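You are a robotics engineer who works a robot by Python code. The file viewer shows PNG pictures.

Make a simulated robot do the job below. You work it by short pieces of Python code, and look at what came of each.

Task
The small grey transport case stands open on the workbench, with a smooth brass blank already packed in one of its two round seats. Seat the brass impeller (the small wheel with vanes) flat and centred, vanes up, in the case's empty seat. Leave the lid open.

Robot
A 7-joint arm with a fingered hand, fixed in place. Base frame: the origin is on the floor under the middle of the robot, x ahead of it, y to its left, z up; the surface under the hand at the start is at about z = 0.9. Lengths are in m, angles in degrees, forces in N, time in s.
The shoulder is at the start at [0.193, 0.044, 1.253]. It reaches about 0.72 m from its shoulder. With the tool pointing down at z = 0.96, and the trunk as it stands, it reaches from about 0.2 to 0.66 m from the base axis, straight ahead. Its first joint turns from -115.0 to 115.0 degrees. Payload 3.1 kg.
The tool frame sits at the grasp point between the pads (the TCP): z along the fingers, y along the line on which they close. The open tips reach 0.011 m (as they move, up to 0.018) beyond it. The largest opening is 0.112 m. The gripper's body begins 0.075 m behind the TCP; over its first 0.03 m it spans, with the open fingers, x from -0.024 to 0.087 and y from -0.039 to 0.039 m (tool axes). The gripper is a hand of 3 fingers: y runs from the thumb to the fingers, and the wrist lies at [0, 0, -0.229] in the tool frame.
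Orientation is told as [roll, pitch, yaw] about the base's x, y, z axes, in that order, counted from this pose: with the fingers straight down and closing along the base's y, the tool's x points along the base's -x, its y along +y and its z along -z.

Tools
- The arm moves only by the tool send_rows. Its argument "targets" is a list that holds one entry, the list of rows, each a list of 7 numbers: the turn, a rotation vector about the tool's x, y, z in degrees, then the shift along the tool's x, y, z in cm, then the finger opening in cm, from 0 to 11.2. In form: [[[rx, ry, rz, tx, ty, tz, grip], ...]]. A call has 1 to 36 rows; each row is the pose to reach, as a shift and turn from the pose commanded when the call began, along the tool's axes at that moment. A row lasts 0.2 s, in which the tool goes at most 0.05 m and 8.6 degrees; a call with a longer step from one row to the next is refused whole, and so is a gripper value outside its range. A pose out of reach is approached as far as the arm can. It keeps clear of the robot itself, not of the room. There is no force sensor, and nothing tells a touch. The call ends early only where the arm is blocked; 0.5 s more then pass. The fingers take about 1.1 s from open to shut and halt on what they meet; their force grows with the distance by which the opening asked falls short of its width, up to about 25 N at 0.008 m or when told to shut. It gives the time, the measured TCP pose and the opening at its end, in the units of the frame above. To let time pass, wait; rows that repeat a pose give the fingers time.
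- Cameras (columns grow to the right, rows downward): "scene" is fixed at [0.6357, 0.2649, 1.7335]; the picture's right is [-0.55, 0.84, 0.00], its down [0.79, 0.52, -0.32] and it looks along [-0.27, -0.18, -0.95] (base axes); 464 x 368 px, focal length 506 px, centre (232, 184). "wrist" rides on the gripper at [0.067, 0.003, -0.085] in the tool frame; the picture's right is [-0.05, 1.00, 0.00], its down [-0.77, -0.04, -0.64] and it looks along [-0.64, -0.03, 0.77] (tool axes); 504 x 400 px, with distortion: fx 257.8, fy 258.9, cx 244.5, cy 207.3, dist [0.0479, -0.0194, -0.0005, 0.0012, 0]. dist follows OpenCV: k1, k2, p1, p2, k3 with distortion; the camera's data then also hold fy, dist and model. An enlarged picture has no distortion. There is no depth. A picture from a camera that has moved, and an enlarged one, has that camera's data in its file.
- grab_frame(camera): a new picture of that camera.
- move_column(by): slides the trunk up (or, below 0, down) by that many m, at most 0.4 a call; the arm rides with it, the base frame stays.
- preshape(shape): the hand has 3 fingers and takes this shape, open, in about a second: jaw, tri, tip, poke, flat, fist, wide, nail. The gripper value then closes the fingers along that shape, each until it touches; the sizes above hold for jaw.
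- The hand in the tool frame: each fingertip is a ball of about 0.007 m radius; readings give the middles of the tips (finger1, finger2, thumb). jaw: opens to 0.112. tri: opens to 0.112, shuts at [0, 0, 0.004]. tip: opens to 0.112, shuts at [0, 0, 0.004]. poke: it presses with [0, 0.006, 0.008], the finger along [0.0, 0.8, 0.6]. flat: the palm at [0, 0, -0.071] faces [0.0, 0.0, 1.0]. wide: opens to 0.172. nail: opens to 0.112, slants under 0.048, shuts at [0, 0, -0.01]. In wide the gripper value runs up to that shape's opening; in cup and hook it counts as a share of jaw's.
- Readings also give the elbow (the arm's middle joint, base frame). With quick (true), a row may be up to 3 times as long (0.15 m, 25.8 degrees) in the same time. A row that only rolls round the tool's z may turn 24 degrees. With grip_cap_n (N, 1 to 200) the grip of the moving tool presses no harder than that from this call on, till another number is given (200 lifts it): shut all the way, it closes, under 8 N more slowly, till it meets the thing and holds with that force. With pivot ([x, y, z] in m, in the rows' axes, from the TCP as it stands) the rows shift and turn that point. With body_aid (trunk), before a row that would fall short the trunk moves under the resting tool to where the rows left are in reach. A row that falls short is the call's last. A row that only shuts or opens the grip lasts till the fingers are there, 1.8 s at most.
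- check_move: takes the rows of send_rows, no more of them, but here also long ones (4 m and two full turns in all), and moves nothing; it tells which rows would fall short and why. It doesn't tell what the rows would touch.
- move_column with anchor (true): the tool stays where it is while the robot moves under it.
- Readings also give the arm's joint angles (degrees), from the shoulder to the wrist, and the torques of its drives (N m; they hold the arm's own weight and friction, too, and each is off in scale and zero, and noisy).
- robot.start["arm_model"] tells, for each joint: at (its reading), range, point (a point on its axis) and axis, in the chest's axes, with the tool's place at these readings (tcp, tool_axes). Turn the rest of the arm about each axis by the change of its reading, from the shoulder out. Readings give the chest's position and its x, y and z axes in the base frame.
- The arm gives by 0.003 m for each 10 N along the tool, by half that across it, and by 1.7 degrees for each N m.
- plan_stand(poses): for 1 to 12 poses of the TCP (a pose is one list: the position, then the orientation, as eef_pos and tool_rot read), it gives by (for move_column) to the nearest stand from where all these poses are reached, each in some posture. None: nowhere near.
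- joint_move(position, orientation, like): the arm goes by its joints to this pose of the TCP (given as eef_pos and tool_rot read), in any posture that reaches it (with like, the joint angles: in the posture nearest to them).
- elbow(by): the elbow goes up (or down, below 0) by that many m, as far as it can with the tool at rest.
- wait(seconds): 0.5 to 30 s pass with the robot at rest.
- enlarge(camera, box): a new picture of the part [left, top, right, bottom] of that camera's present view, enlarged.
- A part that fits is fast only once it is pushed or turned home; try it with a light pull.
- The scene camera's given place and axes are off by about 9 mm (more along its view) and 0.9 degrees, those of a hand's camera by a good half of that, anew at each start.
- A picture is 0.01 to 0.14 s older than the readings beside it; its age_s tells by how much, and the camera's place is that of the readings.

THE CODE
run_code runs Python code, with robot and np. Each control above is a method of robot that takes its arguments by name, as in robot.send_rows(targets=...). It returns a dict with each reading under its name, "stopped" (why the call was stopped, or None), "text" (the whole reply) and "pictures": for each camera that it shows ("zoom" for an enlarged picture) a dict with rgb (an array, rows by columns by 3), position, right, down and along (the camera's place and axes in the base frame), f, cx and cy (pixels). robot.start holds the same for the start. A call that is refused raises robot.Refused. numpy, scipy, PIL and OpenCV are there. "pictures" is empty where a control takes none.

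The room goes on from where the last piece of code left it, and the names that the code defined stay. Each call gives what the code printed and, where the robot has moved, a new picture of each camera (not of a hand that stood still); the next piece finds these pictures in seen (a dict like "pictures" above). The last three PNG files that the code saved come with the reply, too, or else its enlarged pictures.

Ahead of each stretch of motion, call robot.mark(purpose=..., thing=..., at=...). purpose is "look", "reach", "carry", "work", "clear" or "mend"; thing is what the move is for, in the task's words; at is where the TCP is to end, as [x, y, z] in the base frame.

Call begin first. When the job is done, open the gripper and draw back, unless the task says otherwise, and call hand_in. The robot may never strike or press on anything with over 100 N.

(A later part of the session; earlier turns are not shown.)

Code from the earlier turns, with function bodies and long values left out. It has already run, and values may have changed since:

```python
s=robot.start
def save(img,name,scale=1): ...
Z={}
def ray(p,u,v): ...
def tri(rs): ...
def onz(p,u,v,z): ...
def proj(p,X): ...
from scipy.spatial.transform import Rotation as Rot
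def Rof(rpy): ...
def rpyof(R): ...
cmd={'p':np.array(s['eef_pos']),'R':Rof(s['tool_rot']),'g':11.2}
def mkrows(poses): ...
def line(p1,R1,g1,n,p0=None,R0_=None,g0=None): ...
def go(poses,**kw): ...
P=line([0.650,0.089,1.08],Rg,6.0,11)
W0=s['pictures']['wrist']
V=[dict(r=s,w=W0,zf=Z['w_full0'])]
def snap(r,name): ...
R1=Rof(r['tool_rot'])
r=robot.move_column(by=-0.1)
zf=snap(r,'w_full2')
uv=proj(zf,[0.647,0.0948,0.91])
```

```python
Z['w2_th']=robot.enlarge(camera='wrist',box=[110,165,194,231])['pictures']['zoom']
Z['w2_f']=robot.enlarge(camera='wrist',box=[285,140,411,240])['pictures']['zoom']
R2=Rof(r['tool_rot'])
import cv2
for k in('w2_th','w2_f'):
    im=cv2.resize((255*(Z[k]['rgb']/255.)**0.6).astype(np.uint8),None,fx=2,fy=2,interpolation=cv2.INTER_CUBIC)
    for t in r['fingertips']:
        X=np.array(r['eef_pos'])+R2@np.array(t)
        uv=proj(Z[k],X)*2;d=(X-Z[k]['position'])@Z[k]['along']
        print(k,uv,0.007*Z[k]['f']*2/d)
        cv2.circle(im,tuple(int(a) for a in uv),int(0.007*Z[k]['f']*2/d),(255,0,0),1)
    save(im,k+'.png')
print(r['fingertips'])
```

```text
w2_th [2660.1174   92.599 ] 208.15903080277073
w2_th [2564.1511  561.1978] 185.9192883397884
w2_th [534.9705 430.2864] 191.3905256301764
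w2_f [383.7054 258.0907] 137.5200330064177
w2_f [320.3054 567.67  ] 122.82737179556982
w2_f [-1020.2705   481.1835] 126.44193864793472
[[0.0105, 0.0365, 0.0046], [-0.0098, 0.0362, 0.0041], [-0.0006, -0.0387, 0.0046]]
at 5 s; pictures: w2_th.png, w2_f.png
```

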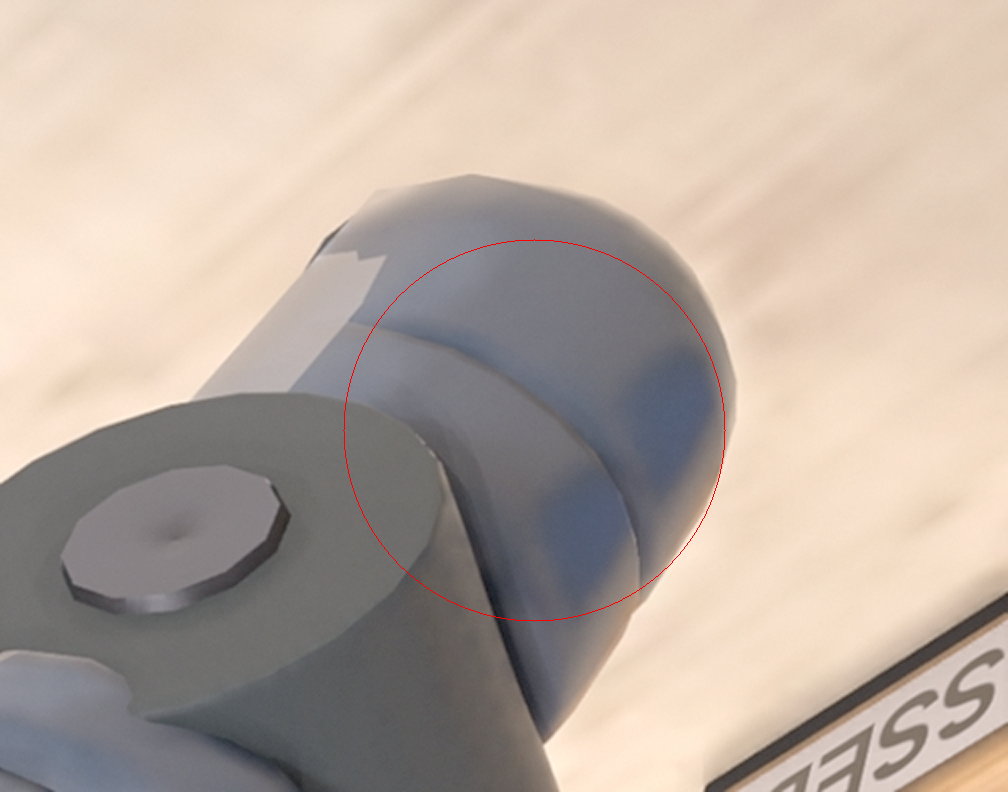

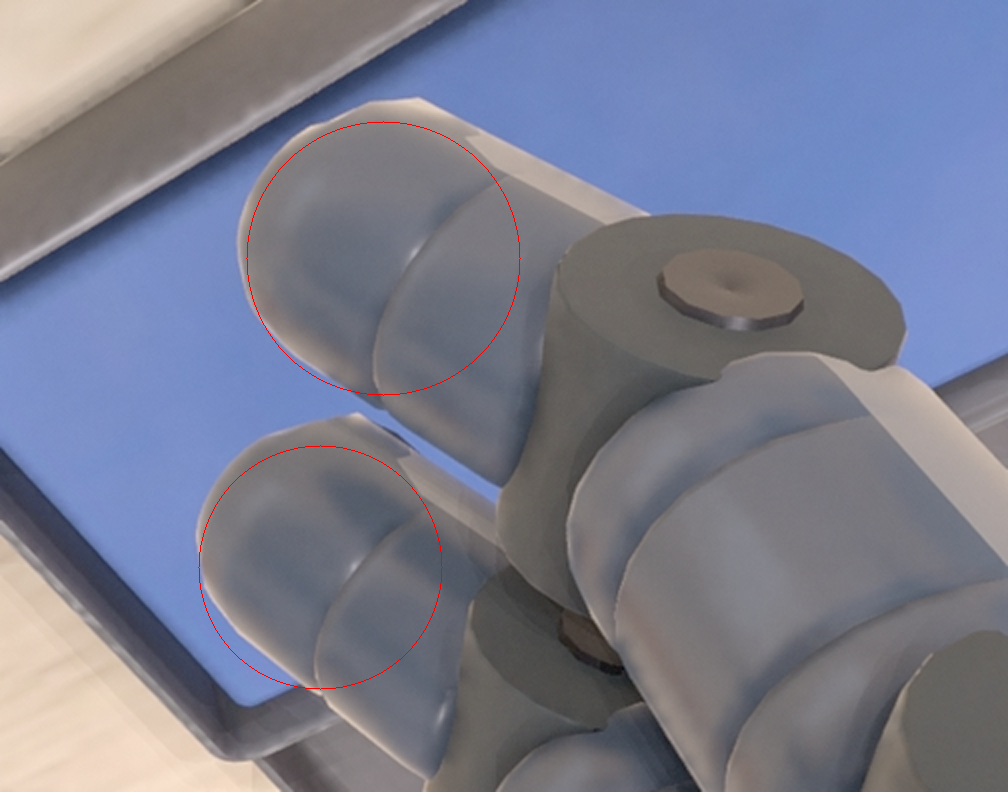

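```python
from scipy.optimize import least_squares
Z['w_full1']=V[1]['zf'];Z['w_full2']=V[2]['zf']
view={'w_imp':0,'w_seat':0,'w_case':0,'w_left':0,'w_full0':0,'w1_imp':1,'w_full1':1,'w2_imp':2,'w_full2':2,'w2_th':2,'w2_f':2}
obs={
'imp_tip':[('w_imp',373/2,486/2),('w1_imp',515/2,488/2),('w2_imp',492/2,514/2),('s_imp',220,186)],
'vaneA':[('w1_imp',308/2,474/2),('w2_imp',290/2,490/2),('s_imp',167,205)],
'vaneB':[('w1_imp',347/2,323/2),('w2_imp',324/2,359/2),('s_imp',172,164)],
'vaneC':[('w1_imp',471/2,235/2),('w2_imp',448/2,280/2),('s_imp',201,134),('w_imp',379/2,338/2)][:3],
'card1':[('w_full1',205/2,166/2),('w_full2',85/2,267/2),('s_near',422/2,270/2)],
'card2':[('w_full1',25/2,17/2),('s_near',100/2,357/2)],
'card3':[('w_left',51/2,87/2),('s_near',384/2,89/2)],
'spot':[('w_imp',510/2,522/2),('w2_imp',447/2,735/2),('s_imp',164,298),('w_full1',497/2,202/2)],
'spot2':[('w_left',167/2,65/2),('s_near',501/2,144/2)],
'spot3':[('w_full0',182/2,267/2),('s_near',796/2,108/2)],
'spot4':[('w_full1',348/2,408/2),('w_full2',311/2,533/2)],
'spot5':[('w_full1',602/2,498/2),('w_full2',648/2,630/2),('w_left',707/2,522/2)],
'blank_tip':[('s_seat',717/2,281/2),('w_seat',638/2,321/2)],
'blank_top':[('s_seat',714/2,286/2),('w_seat',642/2,297/2)],
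'seat':[('s_seat',251/2,399/2),('w_seat',374/2,566/2)],
'c2':[('s_case',50,99),('w_case',124,188)],
'c3':[('s_case',83,262),('w_case',226,250)],
'lid1':[('s_case',411,270),('w_case',416,253)],
}
flat=['card1','card2','card3','spot','spot2','spot3','spot4','spot5']
def corr(k,th,p=None):
    p=dict(Z[k] if p is None else p)
    A=np.array([p['right'],p['down'],p['along']]).T
    if k[0]=='s': dt,dr=th[0:3],th[3:6]
    else: dt,dr=th[6:9],th[9:12]
    p['position']=p['position']+A@dt
    A=A@Rot.from_rotvec(dr).as_matrix()
    if k[0]=='w' and k in view:
        e=th[13+6*view[k]:19+6*view[k]]
        if len(e)==6:
            p['position']=p['position']+e[:3];A=Rot.from_rotvec(e[3:]).as_matrix()@A
    p['right'],p['down'],p['along']=A.T
    return p
names=list(obs)
tips2=[np.array(V[2]['r']['eef_pos'])+R2@np.array(t) for t in V[2]['r']['fingertips']]
tipobs=[('w2_f',376/2,245/2,tips2[0]),('w2_f',318/2,545/2,tips2[1]),('w2_th',540/2,385/2,tips2[2])]
def fit(NV):
    nt=13+6*NV
    def res(x):
        th=x[:nt];X=x[nt:].reshape(-1,3);out=[]
        C={k:corr(k,th) for k in Z}
        for n,Xi in zip(names,X):
            for k,u,v in obs[n]:
                out+=list((proj(C[k],Xi)-[u,v])/C[k]['f']/(0.002 if k[0]=='w' else 0.0006))
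            if n in flat: out.append((Xi[2]-th[12])/0.0003)
        for k,u,v,Xt in tipobs:
            out+=list((proj(corr(k,th[:13]),Xt)-[u,v])/Z[k]['f']/0.008)
        out+=list(th[0:3]/[.005,.005,.008])+list(th[3:6]/np.radians(.55))+list(th[6:9]/.003)+list(th[9:12]/np.radians(.35))
        for i in range(NV): out+=list(th[13+6*i:16+6*i]/0.0005)+list(th[16+6*i:19+6*i]/np.radians(0.12))
        return np.array(out)
    X0=np.array([tri([ray(Z[k],u,v) for k,u,v in obs[n]])[0] for n in names])
    x0=np.r_[np.zeros(12),0.9,np.zeros(6*NV),X0.ravel()]
    f=least_squares(res,x0,loss='soft_l1',x_scale=0.001)
    cov=np.linalg.inv(f.jac.T@f.jac);sd=np.sqrt(np.diag(cov))
    th=f.x[:nt];print('cost',f.cost,'scene',th[:3],np.degrees(th[3:6]),'wrist',th[6:9],np.degrees(th[9:12]),'table',th[12],sd[12])
    for i,n in enumerate(names):
        Xi=f.x[nt+3*i:nt+3*i+3]
        print(n,Xi,sd[nt+3*i:nt+3*i+3],[np.round(proj(corr(k,th),Xi)-[u,v],1).tolist() for k,u,v in obs[n]])
    return th,dict(zip(names,f.x[nt:].reshape(-1,3)))
th,PT=fit(3)
```

```text
cost 543.2504883047409 scene [ 0.009  -0.0027  0.0051] [1.1673 0.0195 0.6547] wrist [ 0.0019  0.001  -0.0005] [-0.1112 -0.8801 -0.383 ] table 0.9218486595464944 0.0029867432433796654
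imp_tip [0.6407 0.092  0.9402] [0.0018 0.001  0.0033] [[2.8, 4.6], [-0.7, -6.9], [0.7, 0.0], [-2.5, 0.5]]
vaneA [0.6515 0.0787 0.9178] [0.0021 0.0011 0.004 ] [[-1.6, 20.4], [1.1, -1.3], [-0.1, -0.9]]
vaneB [0.6391 0.0804 0.9233] [0.002  0.001  0.0042] [[-2.5, 12.5], [-0.0, -0.5], [25.3, -0.6]]
vaneC [0.628  0.0877 0.9367] [0.0018 0.001  0.0041] [[-1.7, -4.2], [-0.5, 1.8], [35.3, 0.8]]
card1 [ 0.6673 -0.031   0.9219] [0.002  0.0024 0.003 ] [[1.0, -0.8], [-0.2, -0.2], [-146.6, 50.6]]
card2 [ 0.6223 -0.0824  0.9219] [0.0017 0.0027 0.003 ] [[0.5, -0.0], [-0.4, -78.0]]
card3 [ 0.5269 -0.0165  0.9219] [0.002  0.0016 0.003 ] [[0.5, -2.2], [-0.3, 0.0]]
spot [0.6697 0.0925 0.9217] [0.002  0.0012 0.003 ] [[-0.1, 2.2], [1.4, 3.1], [0.5, -2.8], [-0.4, -0.2]]
spot2 [0.52   0.0359 0.9218] [0.0018 0.0014 0.003 ] [[-0.6, 0.6], [0.3, 0.1]]
spot3 [0.4459 0.1255 0.9218] [0.0016 0.0015 0.003 ] [[-1.9, 0.2], [0.5, 0.3]]
spot4 [0.8039 0.0169 0.9218] [0.004  0.0021 0.003 ] [[-0.1, -0.3], [0.1, 0.3]]
spot5 [0.8826 0.2023 0.922 ] [0.0066 0.0025 0.003 ] [[5.1, 4.2], [-4.4, -1.7], [0.3, -0.8]]
blank_tip [0.4715 0.2651 0.9491] [0.0016 0.0014 0.0025] [[0.1, 0.1], [-0.3, -0.0]]
blank_top [0.4712 0.265  0.9438] [0.0016 0.0014 0.0025] [[-0.1, -0.2], [0.4, 0.1]]
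seat [0.5172 0.2191 0.9359] [0.0016 0.0013 0.0025] [[-0.2, -0.3], [0.8, 0.2]]
c2 [0.515  0.1601 0.9351] [0.0016 0.0013 0.0028] [[0.3, 0.7], [-1.6, -0.2]]
c3 [0.5765 0.2208 0.9334] [0.0017 0.0013 0.0025] [[0.1, 0.1], [-0.3, -0.1]]
lid1 [0.5031 0.3556 1.0168] [0.0019 0.0015 0.002 ] [[-0.6, -0.3], [1.5, 0.0]]
at 5 s; pictures: none, as the robot has not moved
```

```python
obs['card1']=[('w_full1',205/2,166/2),('w_full2',85/2,267/2),('s_near',100/2,357/2)]
obs['card2']=[('w_full1',25/2,17/2),('s_near',69/2,172/2),('w_left',0/2,242/2)][:2]
for n in('vaneA','vaneB','vaneC'): obs[n]=obs[n][:2]
th,PT=fit(3)
for n in('vaneA','vaneB','vaneC'): print(proj(corr('s_imp',th),PT[n]),proj(corr('w_imp',th),PT[n])*2)
```

```text
cost 37.618259684765896 scene [ 0.0015 -0.0028  0.0034] [0.5407 0.5242 0.4081] wrist [ 0.0006  0.002  -0.0005] [ 0.3588 -0.255  -0.3646] table 0.9033321505590903 0.001854382056991595
imp_tip [0.6483 0.0937 0.9223] [0.0013 0.0009 0.0019] [[1.8, -0.1], [-0.1, 0.6], [0.4, -0.1], [-0.6, -0.8]]
vaneA [0.6503 0.0789 0.918 ] [0.0019 0.0009 0.0036] [[0.1, 0.0], [-0.0, -0.0]]
vaneB [0.6401 0.0807 0.9182] [0.0018 0.0009 0.0039] [[-0.8, -0.1], [0.3, 0.0]]
vaneC [0.6338 0.0887 0.9178] [0.0018 0.0009 0.0042] [[-0.5, 0.0], [0.2, -0.0]]
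card1 [ 0.678  -0.044   0.9033] [0.0015 0.0013 0.0019] [[0.1, -0.0], [-0.1, 0.0], [0.1, 0.2]]
card2 [ 0.6277 -0.1009  0.9033] [0.0016 0.0015 0.0019] [[-0.1, 0.0], [0.1, 0.1]]
card3 [ 0.533  -0.0167  0.9034] [0.0015 0.0014 0.0019] [[0.7, -1.2], [-0.3, -0.1]]
spot [0.6791 0.0944 0.9033] [0.0014 0.001  0.0019] [[-1.6, 1.0], [1.4, 0.3], [-0.1, -0.6], [-0.2, 0.1]]
spot2 [0.5257 0.0363 0.9033] [0.0014 0.0013 0.0019] [[0.1, 0.7], [0.1, -0.2]]
spot3 [0.45   0.1274 0.9033] [0.0013 0.0012 0.0019] [[-0.3, -0.0], [0.2, 0.2]]
spot4 [0.8277 0.0118 0.9033] [0.0025 0.0014 0.0019] [[-0.0, -0.2], [0.0, 0.2]]
spot5 [0.904  0.2084 0.9034] [0.0035 0.002  0.0019] [[1.1, 0.3], [-9.7, -5.7], [0.5, 0.2]]
blank_tip [0.4762 0.2699 0.9357] [0.0014 0.0011 0.0021] [[-0.0, -0.0], [0.1, 0.0]]
blank_top [0.4759 0.2699 0.9301] [0.0014 0.0011 0.0021] [[-0.2, -0.2], [0.6, 0.1]]
seat [0.5229 0.2233 0.9217] [0.0014 0.0011 0.002 ] [[-0.3, -0.4], [1.1, 0.2]]
c2 [0.5206 0.1632 0.9197] [0.0014 0.0011 0.0021] [[0.2, 0.4], [-0.8, -0.2]]
c3 [0.5833 0.2253 0.9195] [0.0014 0.0011 0.002 ] [[0.2, 0.3], [-0.9, -0.1]]
lid1 [0.5085 0.3612 1.0091] [0.0016 0.001  0.0018] [[0.0, 0.0], [-0.1, -0.0]]
[171.3594 161.5793] [289.2993 473.3551]
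[200.5133 131.2018] [273.5452 424.6181]
[240.6871 127.3185] [315.0782 389.8925]
at 5 s; pictures: none, as the robot has not moved
```

```python
def fitcirc(p,pts,c=None,z=None):
    # circle level in world; c fixed -> solve z,r ; z fixed -> solve c,r
    def res(x):
        if c is not None: cc,zz,rr=np.array(c),x[0],x[1]
        else: cc,zz,rr=x[:2],z,x[2]
        return [np.linalg.norm(onz(p,u,v,zz)[:2]-cc)-rr for u,v in pts]
    x0=[0.91,0.02] if c is not None else [*np.mean([onz(p,u,v,z)[:2] for u,v in pts],0),0.02]
    f=least_squares(res,x0,x_scale=0.001);return f.x,np.abs(f.fun).max()
c=PT['imp_tip'][:2]
p2=corr('w2_imp',th)
print('disc top',fitcirc(p2,np.array([(485,142),(231,400),(746,400),(290,228),(690,226),(320,584),(692,540),(530,640)])/2,c=c))
print('disc bot',fitcirc(p2,np.array([(485,129),(400,146),(570,139),(640,174),(340,180)])/2,c=c))
print('vane top',fitcirc(p2,np.array([(290,490),(324,359),(448,280),(594,297),(686,407),(682,536),(593,631),(463,657),(347,602)])/2,c=c))
print('vane foot',fitcirc(p2,np.array([(240,368),(327,213),(502,154),(673,228),(736,362)])/2,c=c))
ps=corr('s_seat',th);pw=corr('w_seat',th)
rim_s=np.array([(251,240),(94,400),(408,398),(250,558),(140,287),(362,288),(139,510),(362,510)])/2
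x,e=fitcirc(ps,rim_s,z=PT['seat'][2]);print('seat rim scene',x,e)
rim_w=np.array([(345,442),(220,545),(527,587),(405,690),(260,466),(480,497),(280,644),(500,655)])/2
x,e=fitcirc(pw,rim_w,z=PT['seat'][2]);print('seat rim wrist',x,e)
print('seat floor',fitcirc(pw,np.array([(244,520),(262,580),(320,637),(405,659),(480,642),(520,605)])/2,c=x[:2]))
print('inner top',fitcirc(pw,np.array([(306,522),(378,472),(468,548),(395,601),(330,576),(448,586)])/2,c=x[:2]))
print('blank top',fitcirc(pw,np.array([(524,290),(636,193),(761,305),(655,402),(560,220),(730,230)])/2,c=PT['blank_tip'][:2]))
```

```text
disc top (array([0.9052, 0.0202]), np.float64(0.00022991994357471693))
disc bot (array([0.9025, 0.0201]), np.float64(0.00013691678201883245))
vane top (array([0.9167, 0.0151]), np.float64(0.00021686522199100382))
vane foot (array([0.9057, 0.0195]), np.float64(4.94686794733426e-05))
seat rim scene [0.5228 0.2234 0.022 ] 0.00016721356497319956
seat rim wrist [0.5236 0.223  0.0219] 0.0006712502166882628
seat floor (array([0.9153, 0.0209]), np.float64(0.0006669579178479323))
inner top (array([0.9134, 0.0117]), np.float64(0.00018488545577812973))
blank top (array([0.9304, 0.0153]), np.float64(0.00045773025392014874))
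at 5 s; pictures: none, as the robot has not moved
```

```python
for u,v in np.array([(290,490),(324,359),(448,280),(594,297),(686,407),(682,536),(593,631),(463,657),(347,602)])/2:
    X=onz(p2,u,v,0.9167)[:2]-c;print('top',np.degrees(np.arctan2(X[1],X[0])).round(1),end='; ')
print()
for u,v in np.array([(240,374),(320,220),(492,153),(660,218),(736,370)])/2:
    X=onz(p2,u,v,0.906)[:2]-c;print('foot',np.degrees(np.arctan2(X[1],X[0])).round(1),end='; ')
pf=corr('w_full2',th)
print('\npad',onz(pf,532/2,343/2,0.9025),onz(pf,835/2,153/2,0.9025))
for yaw in (20,30,45):
    P=line([0.6483,0.0937,0.919],Rof([0,0,yaw]),4.8,6)
    print(robot.check_move(targets=[mkrows(P)])['text'])
```

```text
top -80.1; top -120.3; top -160.8; top 159.2; top 117.9; top 79.0; top 39.7; top -0.7; top -40.7; 
foot -93.6; foot -133.4; foot -173.2; foot 147.3; foot 107.5; 
pad [0.6922 0.1087 0.9025] [0.6168 0.1838 0.9025]
every row is in reach
fingertips at the last pose, as now bent (base frame): [[0.626, 0.122, 0.915], [0.645, 0.129, 0.916], [0.661, 0.056, 0.915]]
every row is in reach
fingertips at the last pose, as now bent (base frame): [[0.622, 0.118, 0.915], [0.639, 0.128, 0.915], [0.667, 0.059, 0.915]]
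every row is in reach
fingertips at the last pose, as now bent (base frame): [[0.616, 0.11, 0.915], [0.63, 0.124, 0.915], [0.675, 0.065, 0.915]]
at 5 s; pictures: scene, wrist
```

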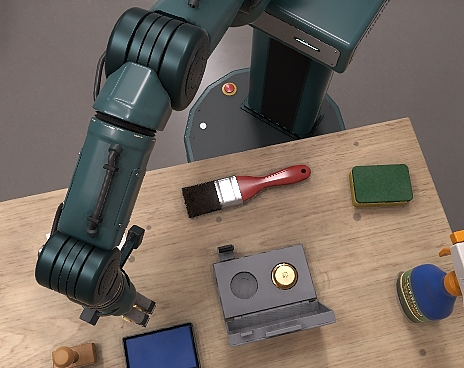

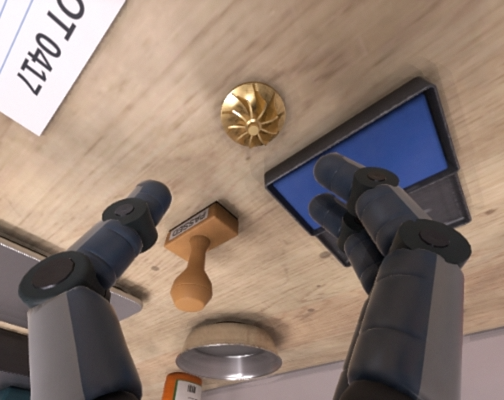

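```python
cmd['p']=np.array([0.6515,0.0883,0.980]);cmd['R']=Rof([0.1,-3.9,8.9])
Rg=Rof([0,0,33])
P=line([0.6483,0.0937,0.940],Rg,4.8,4)
P+=[(np.array([0.6483,0.0937,z]),Rg,4.8) for z in (0.930,0.9225,0.9195,0.9195)]
r=go(P)
zf=snap(r,'w_full3');Z['w_full3']=zf;view['w_full3']=3
Z['w3_imp']=robot.enlarge(camera='wrist',box=[140,120,360,295])['pictures']['zoom'];view['w3_imp']=3
save(Z['w3_imp']['rgb'],'w3_imp.png',2)
print(proj(corr('w3_imp',th),PT['imp_tip'])*2)
```

```text
time: 7.1
eef_pos: [0.6463, 0.0927, 0.9217]
tool_rot: [-0.2, -0.2, 32.9]
opening: 0.0478
shape: jaw
fingertips: [[0.0101, 0.0317, 0.0046], [-0.0099, 0.0309, 0.0041], [0.0001, -0.031, 0.0028]]
joint angles: [1.1, -13.0, 70.7, 45.1, -0.1, 63.8, -111.0]
joint torques: [-0.99, 1.26, -9.43, -3.65, 0.01, 0.08, -0.01]
elbow: [0.4274, 0.0436, 1.2204]
joints allow a turn about the tool's z of: [290.0, -60.0]
trunk travel left (down, up): [-0.75, 0.24]
chest position: [0.0024, 0.0022, 1.174]
chest axes: [[1.0, 0.0, -0.0023], [0.0, 1.0, -0.0014], [0.0023, 0.0014, 1.0]]
cmd [0.6483 0.0937 0.9195] [ 0.  0. 33.]
[473.1411 387.8601]
at 7 s; pictures: scene, wrist, w_full3.png, w3_imp.png
```

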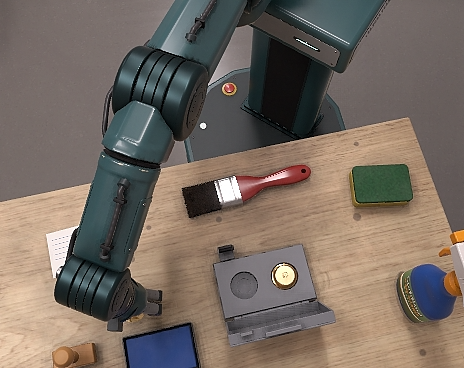

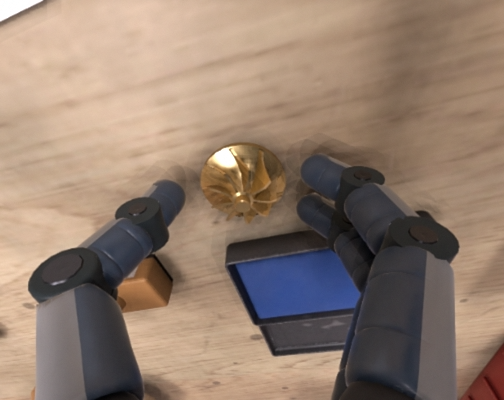

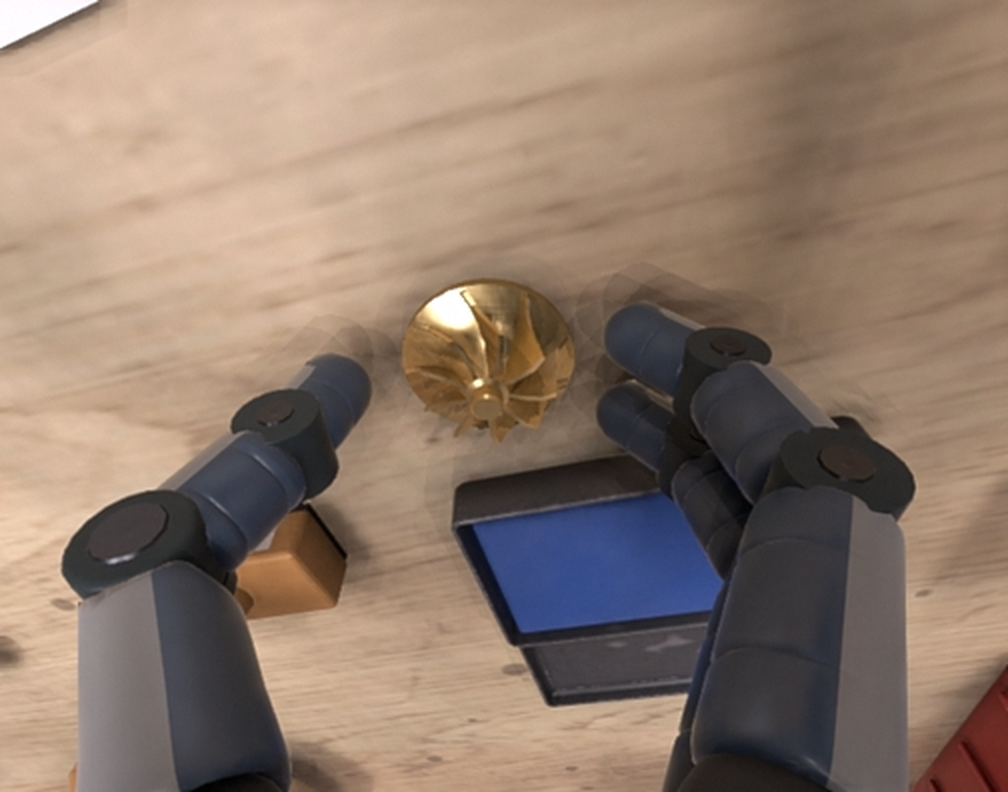

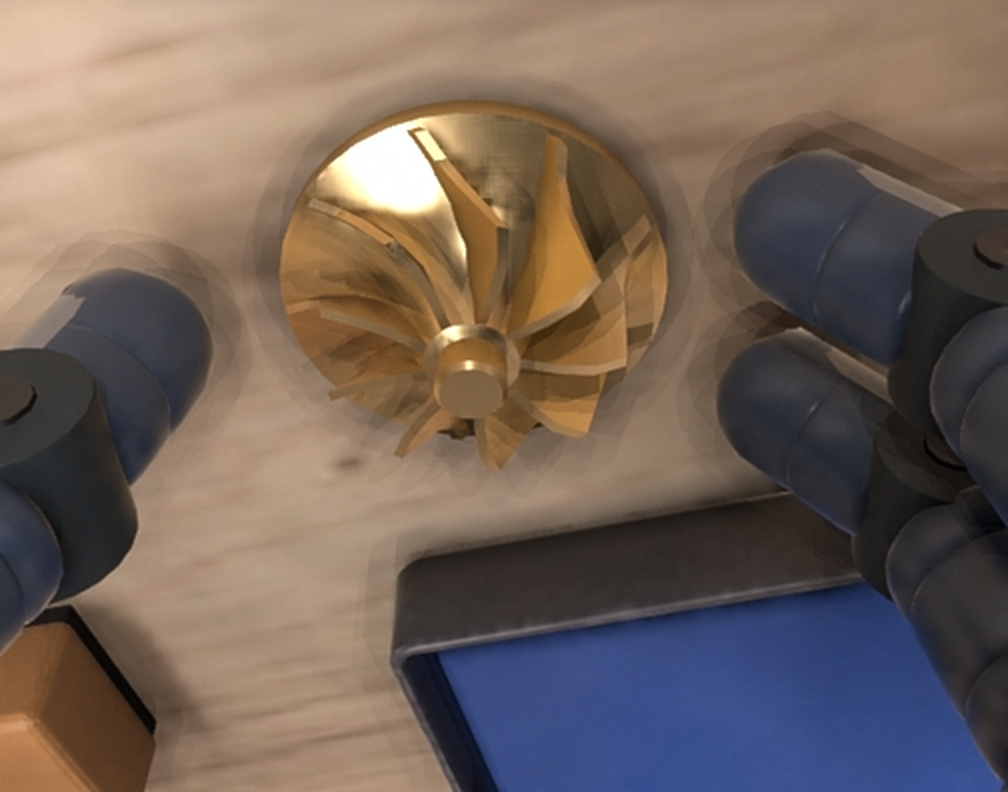

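```python
obs['imp_tip'].append(('w3_imp',470/2,392/2))
obs['spot'].append(('w3_imp',348/2,462/2))
obs['spot4'].append(('w_full3',62/2,604/2))
obs['vaneC'].append(('w3_imp',503/2,226/2))
obs['vaneA'].append(('w3_imp',321/2,315/2))
obs['spot5']=obs['spot5'][:1]+obs['spot5'][2:]+[('w_full3',514/2,670/2)]
th,PT=fit(4)
R3=Rof(r['tool_rot'])
p3=corr('w3_imp',th[:13])
o,d=ray(p3,470/2,392/2)
for z in (0.921,0.922,0.923):
    X=o+d*(z-o[2])/d[2];print(z,X,R3.T@(X-np.array(r['eef_pos'])))
```

```text
cost 163.46267971079914 scene [ 0.0015 -0.0039  0.0027] [0.3782 0.4984 0.3741] wrist [ 0.0004  0.0011 -0.0002] [-0.0667 -0.1185 -0.2907] table 0.90229396398071 0.0016312867677504036
imp_tip [0.6496 0.0941 0.922 ] [0.0011 0.0008 0.0016] [[1.5, 0.2], [0.8, 0.8], [0.6, 0.4], [-0.2, -1.6], [-0.3, -0.2]]
vaneA [0.6515 0.0792 0.9178] [0.0013 0.0008 0.002 ] [[-0.2, 0.1], [-0.8, 0.7], [0.4, -0.2]]
vaneB [0.6416 0.081  0.9172] [0.0016 0.0008 0.0036] [[-0.4, -0.0], [0.2, 0.0]]
vaneC [0.6351 0.0891 0.9169] [0.0011 0.0008 0.002 ] [[0.2, -0.3], [0.1, -0.0], [-0.1, 0.0]]
card1 [ 0.6797 -0.0441  0.9023] [0.0013 0.0011 0.0016] [[0.0, -0.0], [-0.0, -0.0], [-0.0, 0.1]]
card2 [ 0.6293 -0.1009  0.9023] [0.0014 0.0013 0.0017] [[-0.1, 0.1], [0.1, 0.1]]
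card3 [ 0.5344 -0.0166  0.9024] [0.0013 0.0013 0.0017] [[0.5, -1.0], [-0.3, -0.0]]
spot [0.681  0.0948 0.9023] [0.0012 0.0009 0.0016] [[-0.7, 0.5], [0.6, -0.4], [-0.4, 0.4], [-0.2, 0.2], [0.2, -0.3]]
spot2 [0.5271 0.0365 0.9022] [0.0012 0.0012 0.0017] [[-0.0, 0.8], [0.2, -0.2]]
spot3 [0.4511 0.1278 0.9023] [0.0012 0.0012 0.0017] [[-0.4, 0.1], [0.2, 0.2]]
spot4 [0.8318 0.0112 0.9023] [0.0023 0.0012 0.0017] [[-0.4, 0.3], [-0.3, -0.4], [0.3, 0.1]]
spot5 [0.9053 0.2088 0.9022] [0.004  0.0018 0.0017] [[0.8, -1.1], [0.3, -1.3], [-38.1, 41.8]]
blank_tip [0.4772 0.2705 0.9348] [0.0013 0.001  0.002 ] [[-0.1, -0.1], [0.2, 0.0]]
blank_top [0.4769 0.2704 0.9291] [0.0013 0.001  0.002 ] [[-0.3, -0.3], [0.7, 0.1]]
seat [0.5241 0.2238 0.9208] [0.0013 0.001  0.0019] [[-0.4, -0.5], [1.3, 0.2]]
c2 [0.5218 0.1635 0.9187] [0.0012 0.001  0.002 ] [[0.2, 0.4], [-0.8, -0.2]]
c3 [0.5846 0.2258 0.9189] [0.0013 0.001  0.002 ] [[0.2, 0.3], [-0.8, -0.1]]
lid1 [0.5094 0.3618 1.0085] [0.0016 0.001  0.0018] [[-0.0, -0.0], [0.0, 0.0]]
0.921 [0.6499 0.0942 0.921 ] [-0.0038 -0.0006  0.0007]
0.922 [0.6491 0.0938 0.922 ] [-0.003  -0.0006 -0.0003]
0.923 [0.6484 0.0934 0.923 ] [-0.0022 -0.0005 -0.0013]
at 7 s; pictures: none, as the robot has not moved
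```

```python
obs['spot5']=obs['spot5'][:2]
pg=cmd['p']+R3@np.array([-0.003,-0.0006,0.0033])
P=[(pg,Rg,4.8),(pg,Rg,4.4),(pg,Rg,0.0)]
r=go(P,grip_cap_n=10)
zf=snap(r,'w_full4');Z['w_full4']=zf;view['w_full4']=4
Z['w4_imp']=robot.enlarge(camera='wrist',box=[140,120,360,295])['pictures']['zoom'];view['w4_imp']=4
save(Z['w4_imp']['rgb'],'w4_imp.png',2)
```

```text
time: 9.4
eef_pos: [0.6495, 0.0919, 0.9179]
tool_rot: [-0.2, -0.1, 32.9]
opening: 0.0245
shape: jaw
fingertips: [[0.0103, 0.0183, 0.0045], [-0.0104, 0.0184, 0.004], [-0.0003, -0.0191, 0.0024]]
joint angles: [0.3, -11.9, 72.5, 42.4, -0.1, 64.8, -111.3]
joint torques: [-0.25, 0.48, -9.41, -2.99, 0.0, -0.02, -0.07]
elbow: [0.4321, 0.0476, 1.2129]
joints allow a turn about the tool's z of: [290.0, -60.0]
trunk travel left (down, up): [-0.75, 0.24]
chest position: [0.0023, 0.0022, 1.174]
chest axes: [[1.0, 0.0, -0.0022], [0.0, 1.0, -0.0014], [0.0022, 0.0014, 1.0]]
cmd [0.6512 0.0948 0.9162] [ 0.  0. 33.]
at 9 s; pictures: scene, wrist, w_full4.png, w4_imp.png
```

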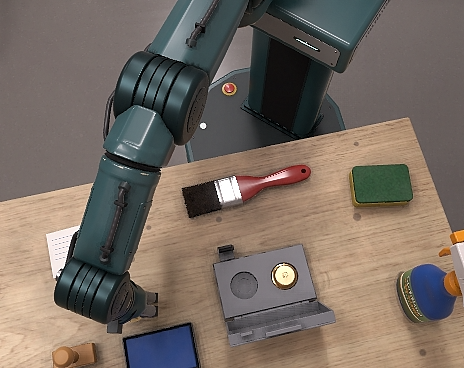

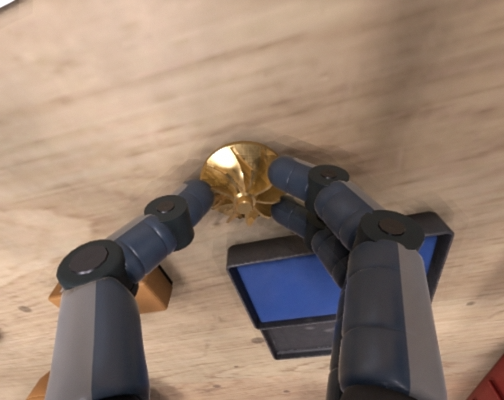

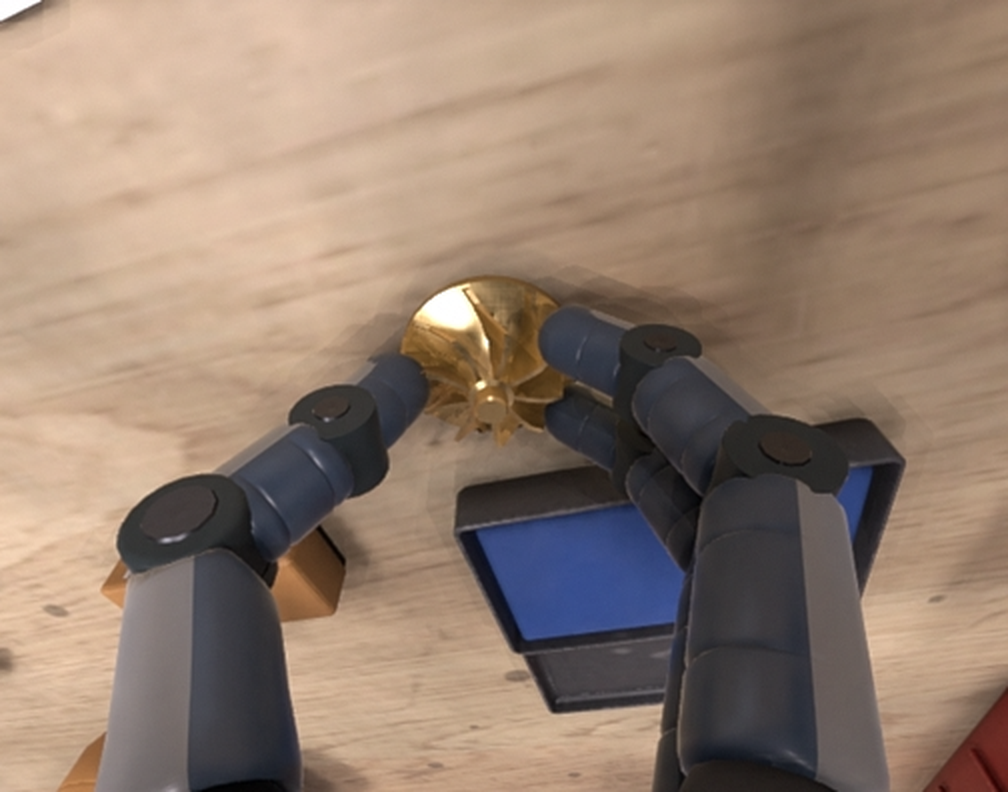

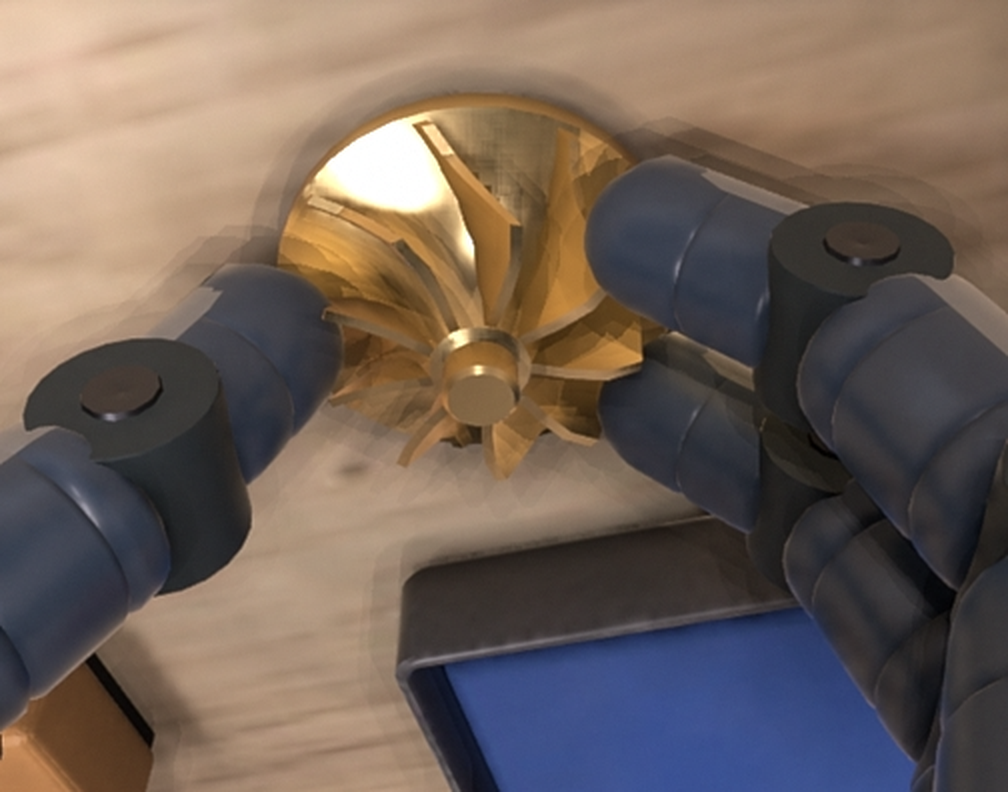

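```python
robot.mark(purpose='carry',thing='brass impeller',at=[0.524,0.224,0.931])
from scipy.interpolate import CubicSpline
p0=cmd['p'].copy();pe=np.array([0.5245,0.2245,0.963])
P=[]
zs=[0.922,0.934,0.950,0.964,0.973,0.977,0.977,0.974,0.969,0.965,0.963]
ws=[0,0,0.03,0.11,0.25,0.43,0.61,0.78,0.91,0.98,1]
for z,w in zip(zs,ws):
    p=p0+(pe-p0)*w;p[2]=z
    P.append((p,Rof([0,0,33+7*w]),0.0))
r=go(P)
zf=snap(r,'w_full5');Z['w_full5']=zf;view['w_full5']=5
Z['w5_imp']=robot.enlarge(camera='wrist',box=[140,80,360,255])['pictures']['zoom'];view['w5_imp']=5
save(Z['w5_imp']['rgb'],'w5_imp.png',2)
```

```text
time: 12.7
eef_pos: [0.5237, 0.2222, 0.9614]
tool_rot: [-0.3, 0.0, 39.7]
opening: 0.0
shape: jaw
fingertips: [[0.0098, 0.0019, 0.0029], [-0.01, 0.0024, 0.004], [0.0002, -0.0019, 0.003]]
joint angles: [-0.3, -34.3, 46.3, 83.8, -0.4, 49.9, -94.9]
joint torques: [-0.64, 0.73, -7.88, -3.16, 0.02, -0.04, -0.08]
elbow: [0.36, 0.1139, 1.3143]
joints allow a turn about the tool's z of: [280.0, -80.0]
trunk travel left (down, up): [-0.75, 0.24]
chest position: [0.0023, 0.003, 1.1747]
chest axes: [[1.0, 0.0, -0.0019], [0.0, 1.0, -0.002], [0.0019, 0.002, 1.0]]
cmd [0.5245 0.2245 0.963 ] [ 0.  0. 40.]
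at 13 s; pictures: scene, wrist, w_full5.png, w5_imp.png
```

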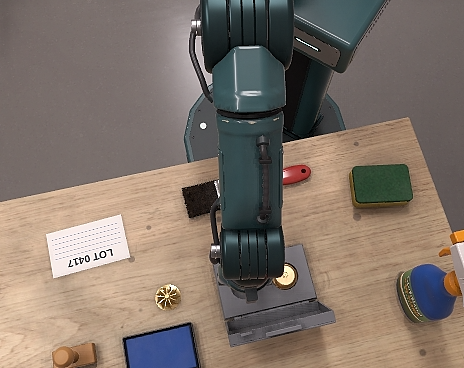

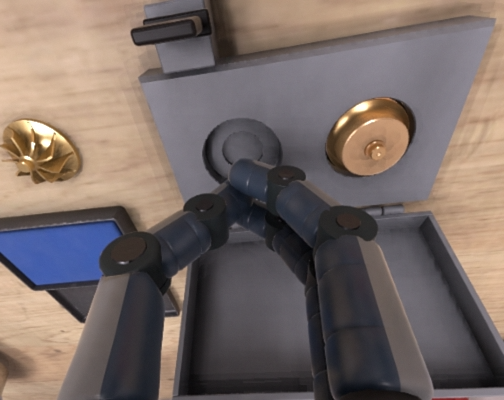

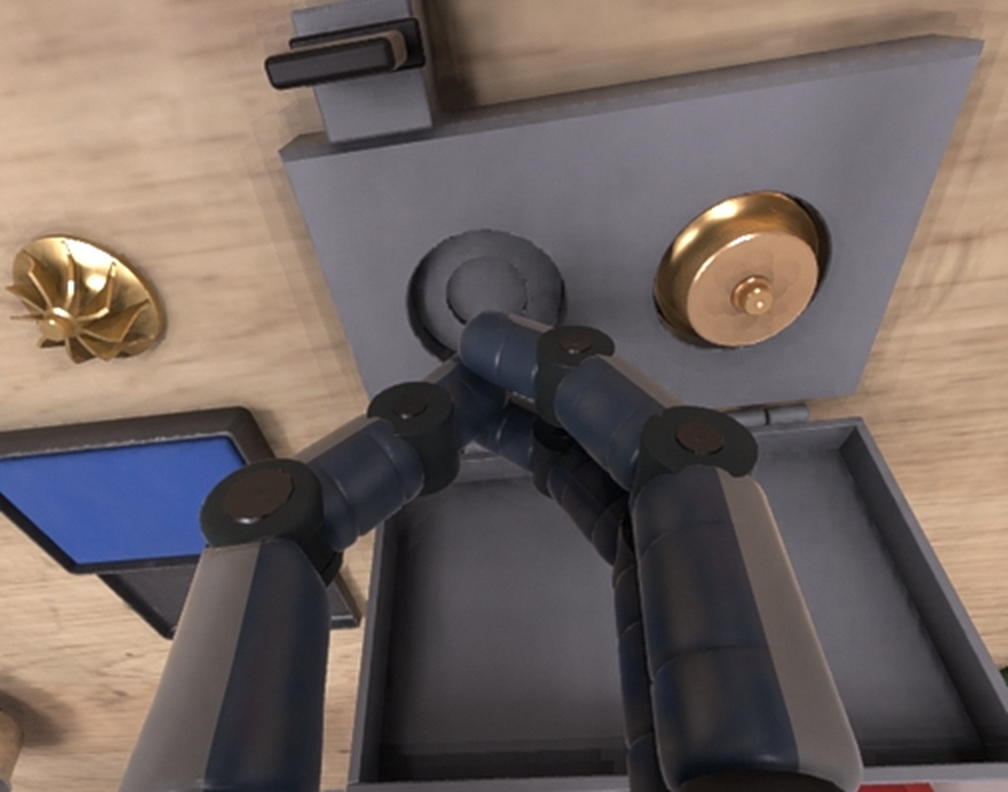

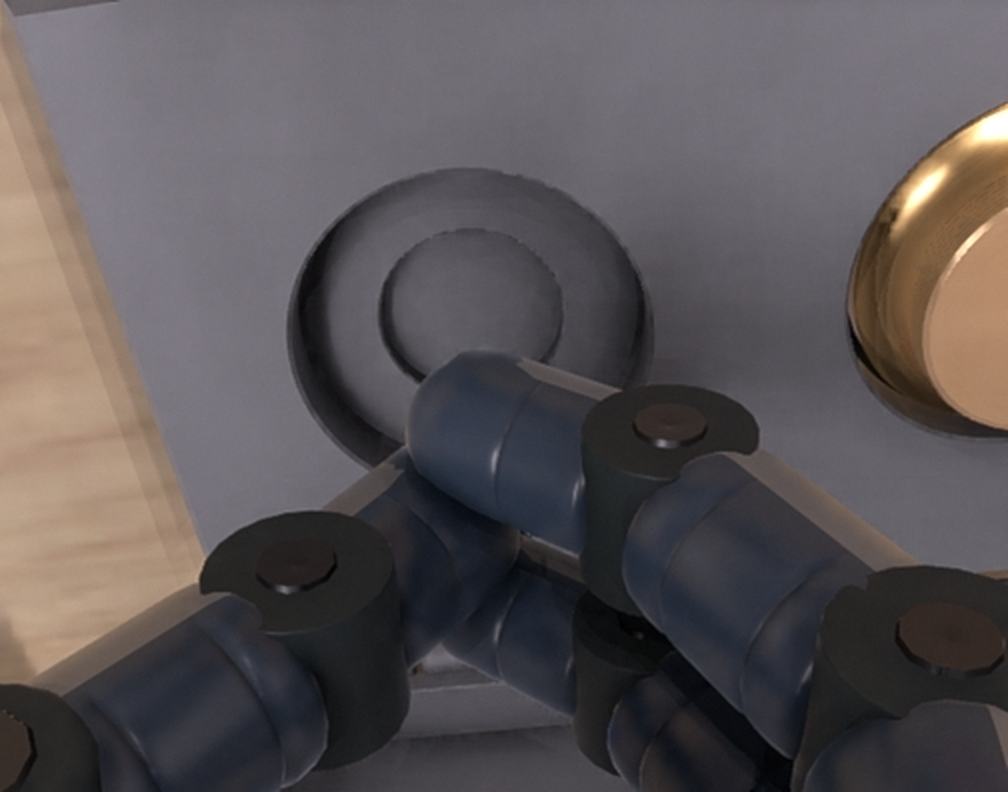

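```python
Z['w5_i']=robot.enlarge(camera='wrist',box=[0,105,105,190])['pictures']['zoom'];view['w5_i']=5
save(Z['w5_i']['rgb'],'w5_i.png',2)
Z['w5_b']=robot.enlarge(camera='wrist',box=[310,88,430,184])['pictures']['zoom'];view['w5_b']=5
save(Z['w5_b']['rgb'],'w5_b.png',2)
Z['s5_i']=robot.enlarge(camera='scene',box=[130,268,208,330])['pictures']['zoom']
save(Z['s5_i']['rgb'],'s5_i.png',2)
```

```text
at 13 s; pictures: w5_i.png, w5_b.png, s5_i.png
```

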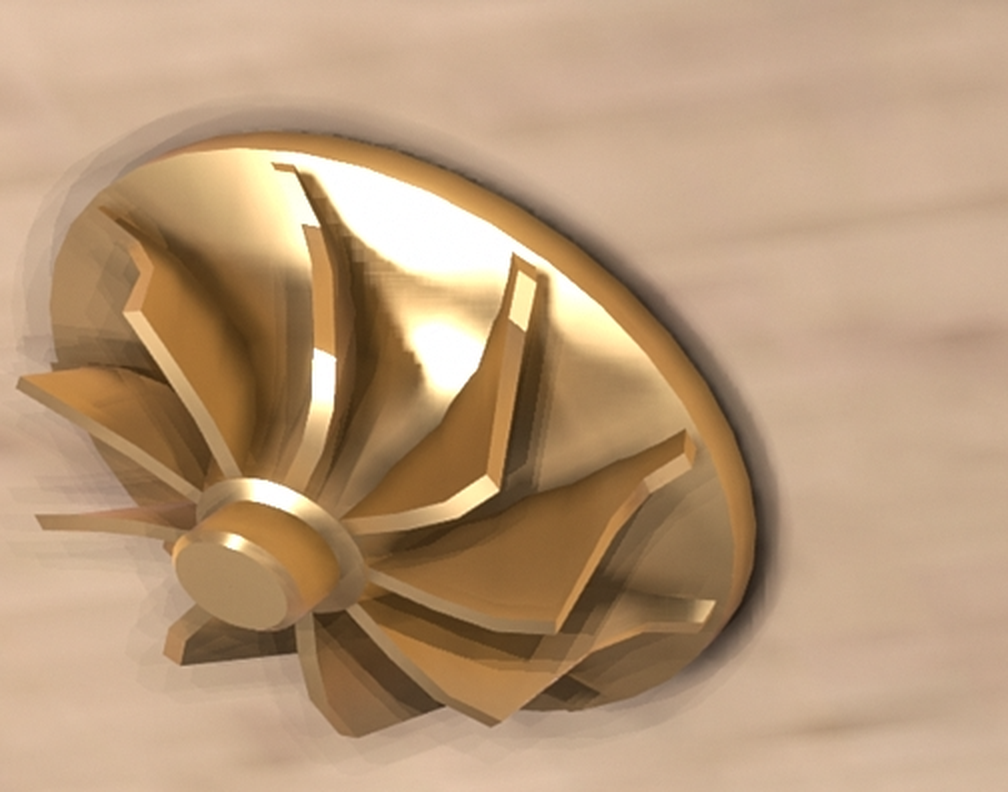

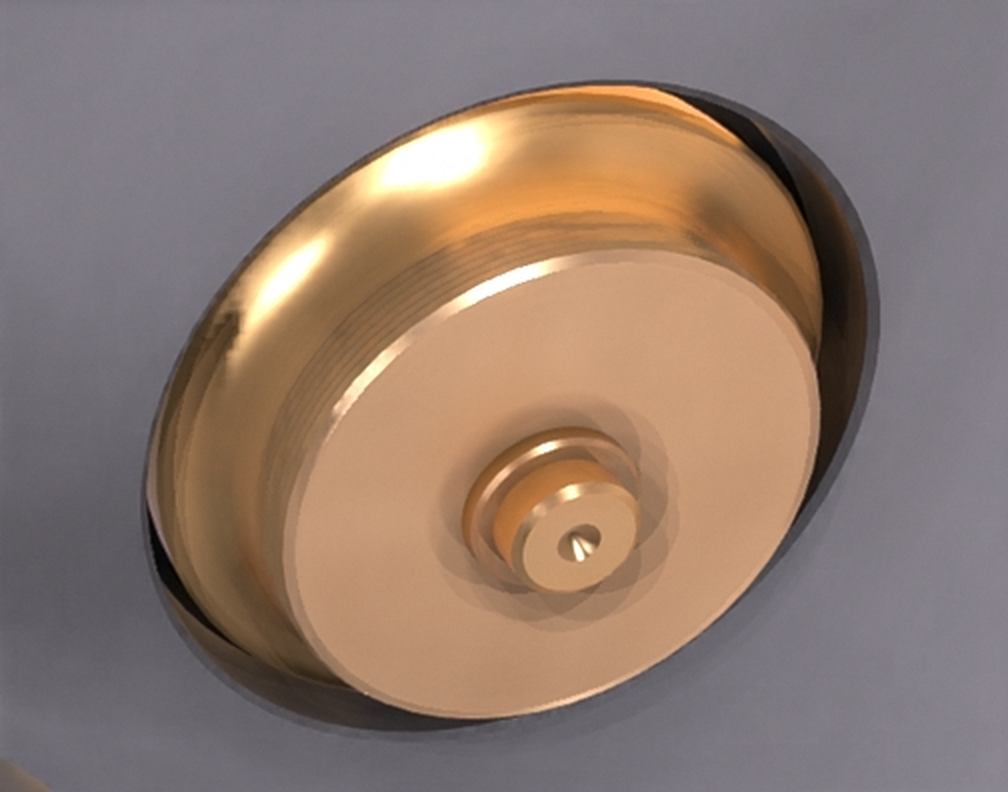

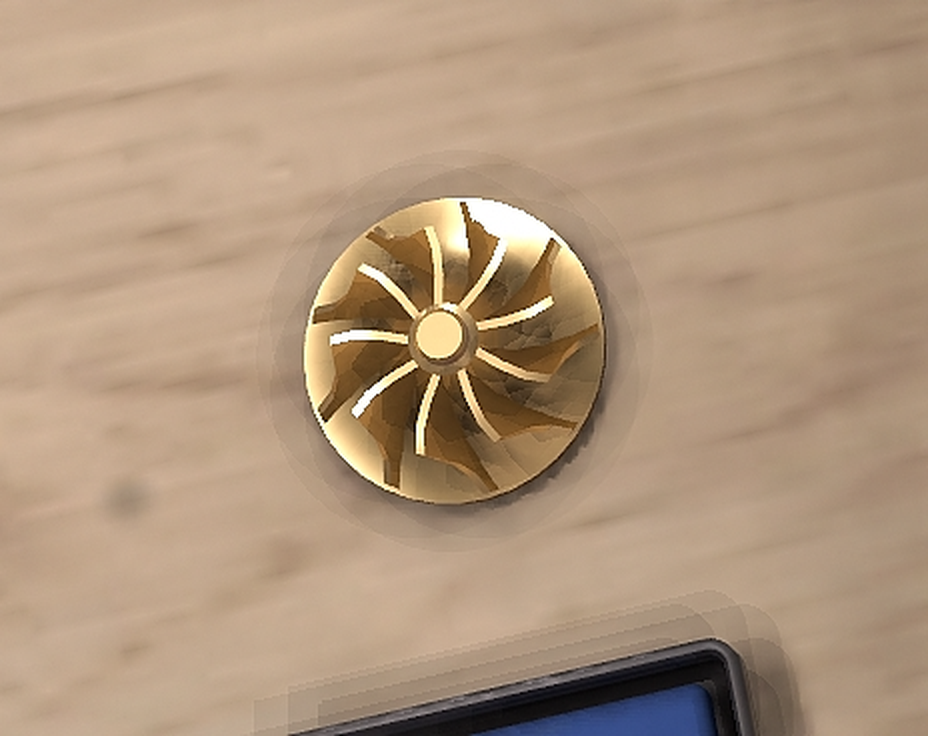

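```python
obs['blank_tip'].append(('w5_b',579/2,542/2))
obs['imp2_tip']=[('w5_i',232/2,585/2),('s5_i',439/2,335/2)]
obs['c2'].append(('w_full5',284/2,161/2))
obs['c1']=[('w_full5',980/2,55/2),('s_case',311,42)]
obs['spot'].append(('w4_imp',352/2,468/2))
obs['spot4'].append(('w_full4',56/2,610/2))
obs['card1'].append(('w_full3',0/2,48/2)); obs['card1'].pop()
names=list(obs)
th,PT=fit(6)
for k,uv,vi in(('w3_imp',(470/2,392/2),3),('w4_imp',(479/2,399/2),4)):
    rr=V[vi]['r'];Rr=Rof(rr['tool_rot']);p=corr(k,th[:13])
    o,d=ray(p,*uv);o=Rr.T@(o-rr['eef_pos']);d=Rr.T@d
    print(k,'hub at x=0',o+d*(0-o[0])/d[0],'cam',o)
p4=corr('w4_imp',th)
print(fitcirc(p4,np.array([(475,94),(380,114),(570,112),(310,172),(630,158)])/2,z=th[12]))
p5=corr('w5_imp',th)
rim5=np.array([(467,167),(286,330),(655,320),(340,215),(600,215),(310,415),(372,467),(641,384)])/2
for z in(0.919,0.920,0.921,0.922): print('seat',z,fitcirc(p5,rim5,z=z))
```

```text
cost 14.52501387032098 scene [ 0.0035 -0.0033  0.0047] [0.274  0.4177 0.6396] wrist [0.0004 0.0014 0.0004] [ 0.0515  0.0028 -0.132 ] table 0.901069028001736 0.001552768729820668
imp_tip [0.6502 0.0947 0.9207] [0.001  0.0008 0.0016] [[0.7, -1.2], [0.9, 0.6], [0.7, 0.5], [0.0, -1.5], [-0.4, -0.1]]
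vaneA [0.6522 0.0797 0.9165] [0.0012 0.0008 0.0019] [[-0.4, 0.1], [-0.8, 0.8], [0.5, -0.2]]
vaneB [0.6422 0.0815 0.9156] [0.0016 0.0009 0.0036] [[-0.6, -0.0], [0.3, 0.0]]
vaneC [0.6357 0.0897 0.9155] [0.0011 0.0009 0.002 ] [[0.1, -0.5], [0.3, 0.0], [-0.2, 0.0]]
card1 [ 0.6799 -0.0437  0.9011] [0.0012 0.0011 0.0016] [[0.0, -0.0], [-0.0, -0.1], [-0.1, 0.1]]
card2 [ 0.6292 -0.1003  0.9011] [0.0012 0.0013 0.0016] [[-0.0, 0.0], [0.0, -0.0]]
card3 [ 0.5348 -0.0154  0.9011] [0.0012 0.0012 0.0016] [[0.3, -1.1], [-0.2, 0.1]]
spot [0.6816 0.0953 0.9011] [0.0011 0.0009 0.0015] [[-1.9, -1.1], [0.1, -0.5], [0.2, 0.5], [-0.2, 0.1], [-0.1, -0.0], [0.4, 0.2]]
spot2 [0.5277 0.0377 0.901 ] [0.0011 0.0011 0.0016] [[-0.1, 0.7], [0.1, -0.1]]
spot3 [0.4522 0.129  0.901 ] [0.0011 0.0011 0.0016] [[-0.2, 0.1], [0.2, 0.0]]
spot4 [0.8319 0.0117 0.901 ] [0.0019 0.0012 0.0016] [[-0.1, 0.1], [-0.2, -0.5], [0.1, 0.5], [-0.0, -0.0]]
spot5 [0.9104 0.2087 0.9011] [0.0025 0.0016 0.0016] [[-0.1, 0.1], [0.2, -0.5]]
blank_tip [0.4786 0.2715 0.9338] [0.0011 0.0009 0.0014] [[0.3, -0.9], [0.8, 0.1], [-0.4, 0.1]]
blank_top [0.4785 0.2715 0.9278] [0.0011 0.001  0.0018] [[-0.4, -0.5], [1.3, 0.2]]
seat [0.5254 0.2247 0.9198] [0.0011 0.001  0.0018] [[-0.4, -0.5], [1.5, 0.2]]
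c2 [0.5235 0.1653 0.9198] [0.0011 0.0009 0.0021] [[0.6, 1.4], [-0.2, 2.2], [-0.0, -0.3]]
c3 [0.5859 0.2266 0.9182] [0.0011 0.001  0.0019] [[0.3, 0.3], [-1.0, -0.1]]
lid1 [0.5111 0.3626 1.0078] [0.0013 0.0009 0.0016] [[0.0, 0.0], [-0.0, -0.0]]
imp2_tip [0.6052 0.1311 0.9208] [0.0011 0.001  0.0017] [[0.7, 0.5], [-0.9, -1.0]]
c1 [0.4196 0.2693 0.9209] [0.0012 0.0011 0.0018] [[0.1, -0.1], [-0.2, 0.6]]
w3_imp hub at x=0 [ 0.     -0.0001 -0.004 ] cam [ 0.0663  0.0038 -0.0854]
w4_imp hub at x=0 [ 0.      0.0016 -0.0053] cam [ 0.0667  0.0046 -0.0856]
(array([0.65  , 0.0939, 0.02  ]), np.float64(0.00013615795201655373))
seat 0.919 (array([0.526 , 0.2249, 0.0222]), np.float64(0.0003748881383720641))
seat 0.92 (array([0.5256, 0.2246, 0.022 ]), np.float64(0.00037197834261539636))
seat 0.921 (array([0.5251, 0.2243, 0.0219]), np.float64(0.00036906854684273793))
seat 0.922 (array([0.5247, 0.224 , 0.0217]), np.float64(0.00036615875108063703))
at 13 s; pictures: none, as the robot has not moved
```

```python
c2_=PT['imp2_tip'][:2];ps5=corr('s5_i',th)
for u,v in np.array([(430,228),(503,243),(552,301),(548,379),(497,439),(420,454),(356,414),(330,339),(361,266)])/2:
    X=onz(ps5,u,v,th[12]+0.0145)[:2]-c2_;print(np.degrees(np.arctan2(X[1],X[0])).round(1),np.linalg.norm(X).round(4),end='; ')
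print()
# blank profile from its silhouette
pb=corr('w5_b',th);cb=PT['blank_tip'][:2]
print('blank top',fitcirc(pb,np.array([(282,560),(480,718),(820,410),(620,250),(350,390),(720,610)])/2,c=cb))
print('blank flare edge',fitcirc(pb,np.array([(160,490),(190,380),(300,228),(460,122),(620,97),(760,155),(820,280),(215,630)])/2,c=cb))
print('seat rim',fitcirc(pb,np.array([(141,510),(620,80),(880,310),(420,731),(800,130),(200,655),(300,200)])/2,c=cb))
```

```text
-139.1 0.0146; -179.3 0.0147; 140.8 0.0153; 101.9 0.0154; 63.3 0.0154; 24.1 0.0153; -15.3 0.0148; -56.9 0.0149; -97.7 0.0146; 
blank top (array([0.9286, 0.0153]), np.float64(0.00014655264667900146))
blank flare edge (array([0.9188, 0.0202]), np.float64(0.0004065924734327278))
seat rim (array([0.9203, 0.0221]), np.float64(0.00045694687305259524))
at 13 s; pictures: none, as the robot has not moved
```

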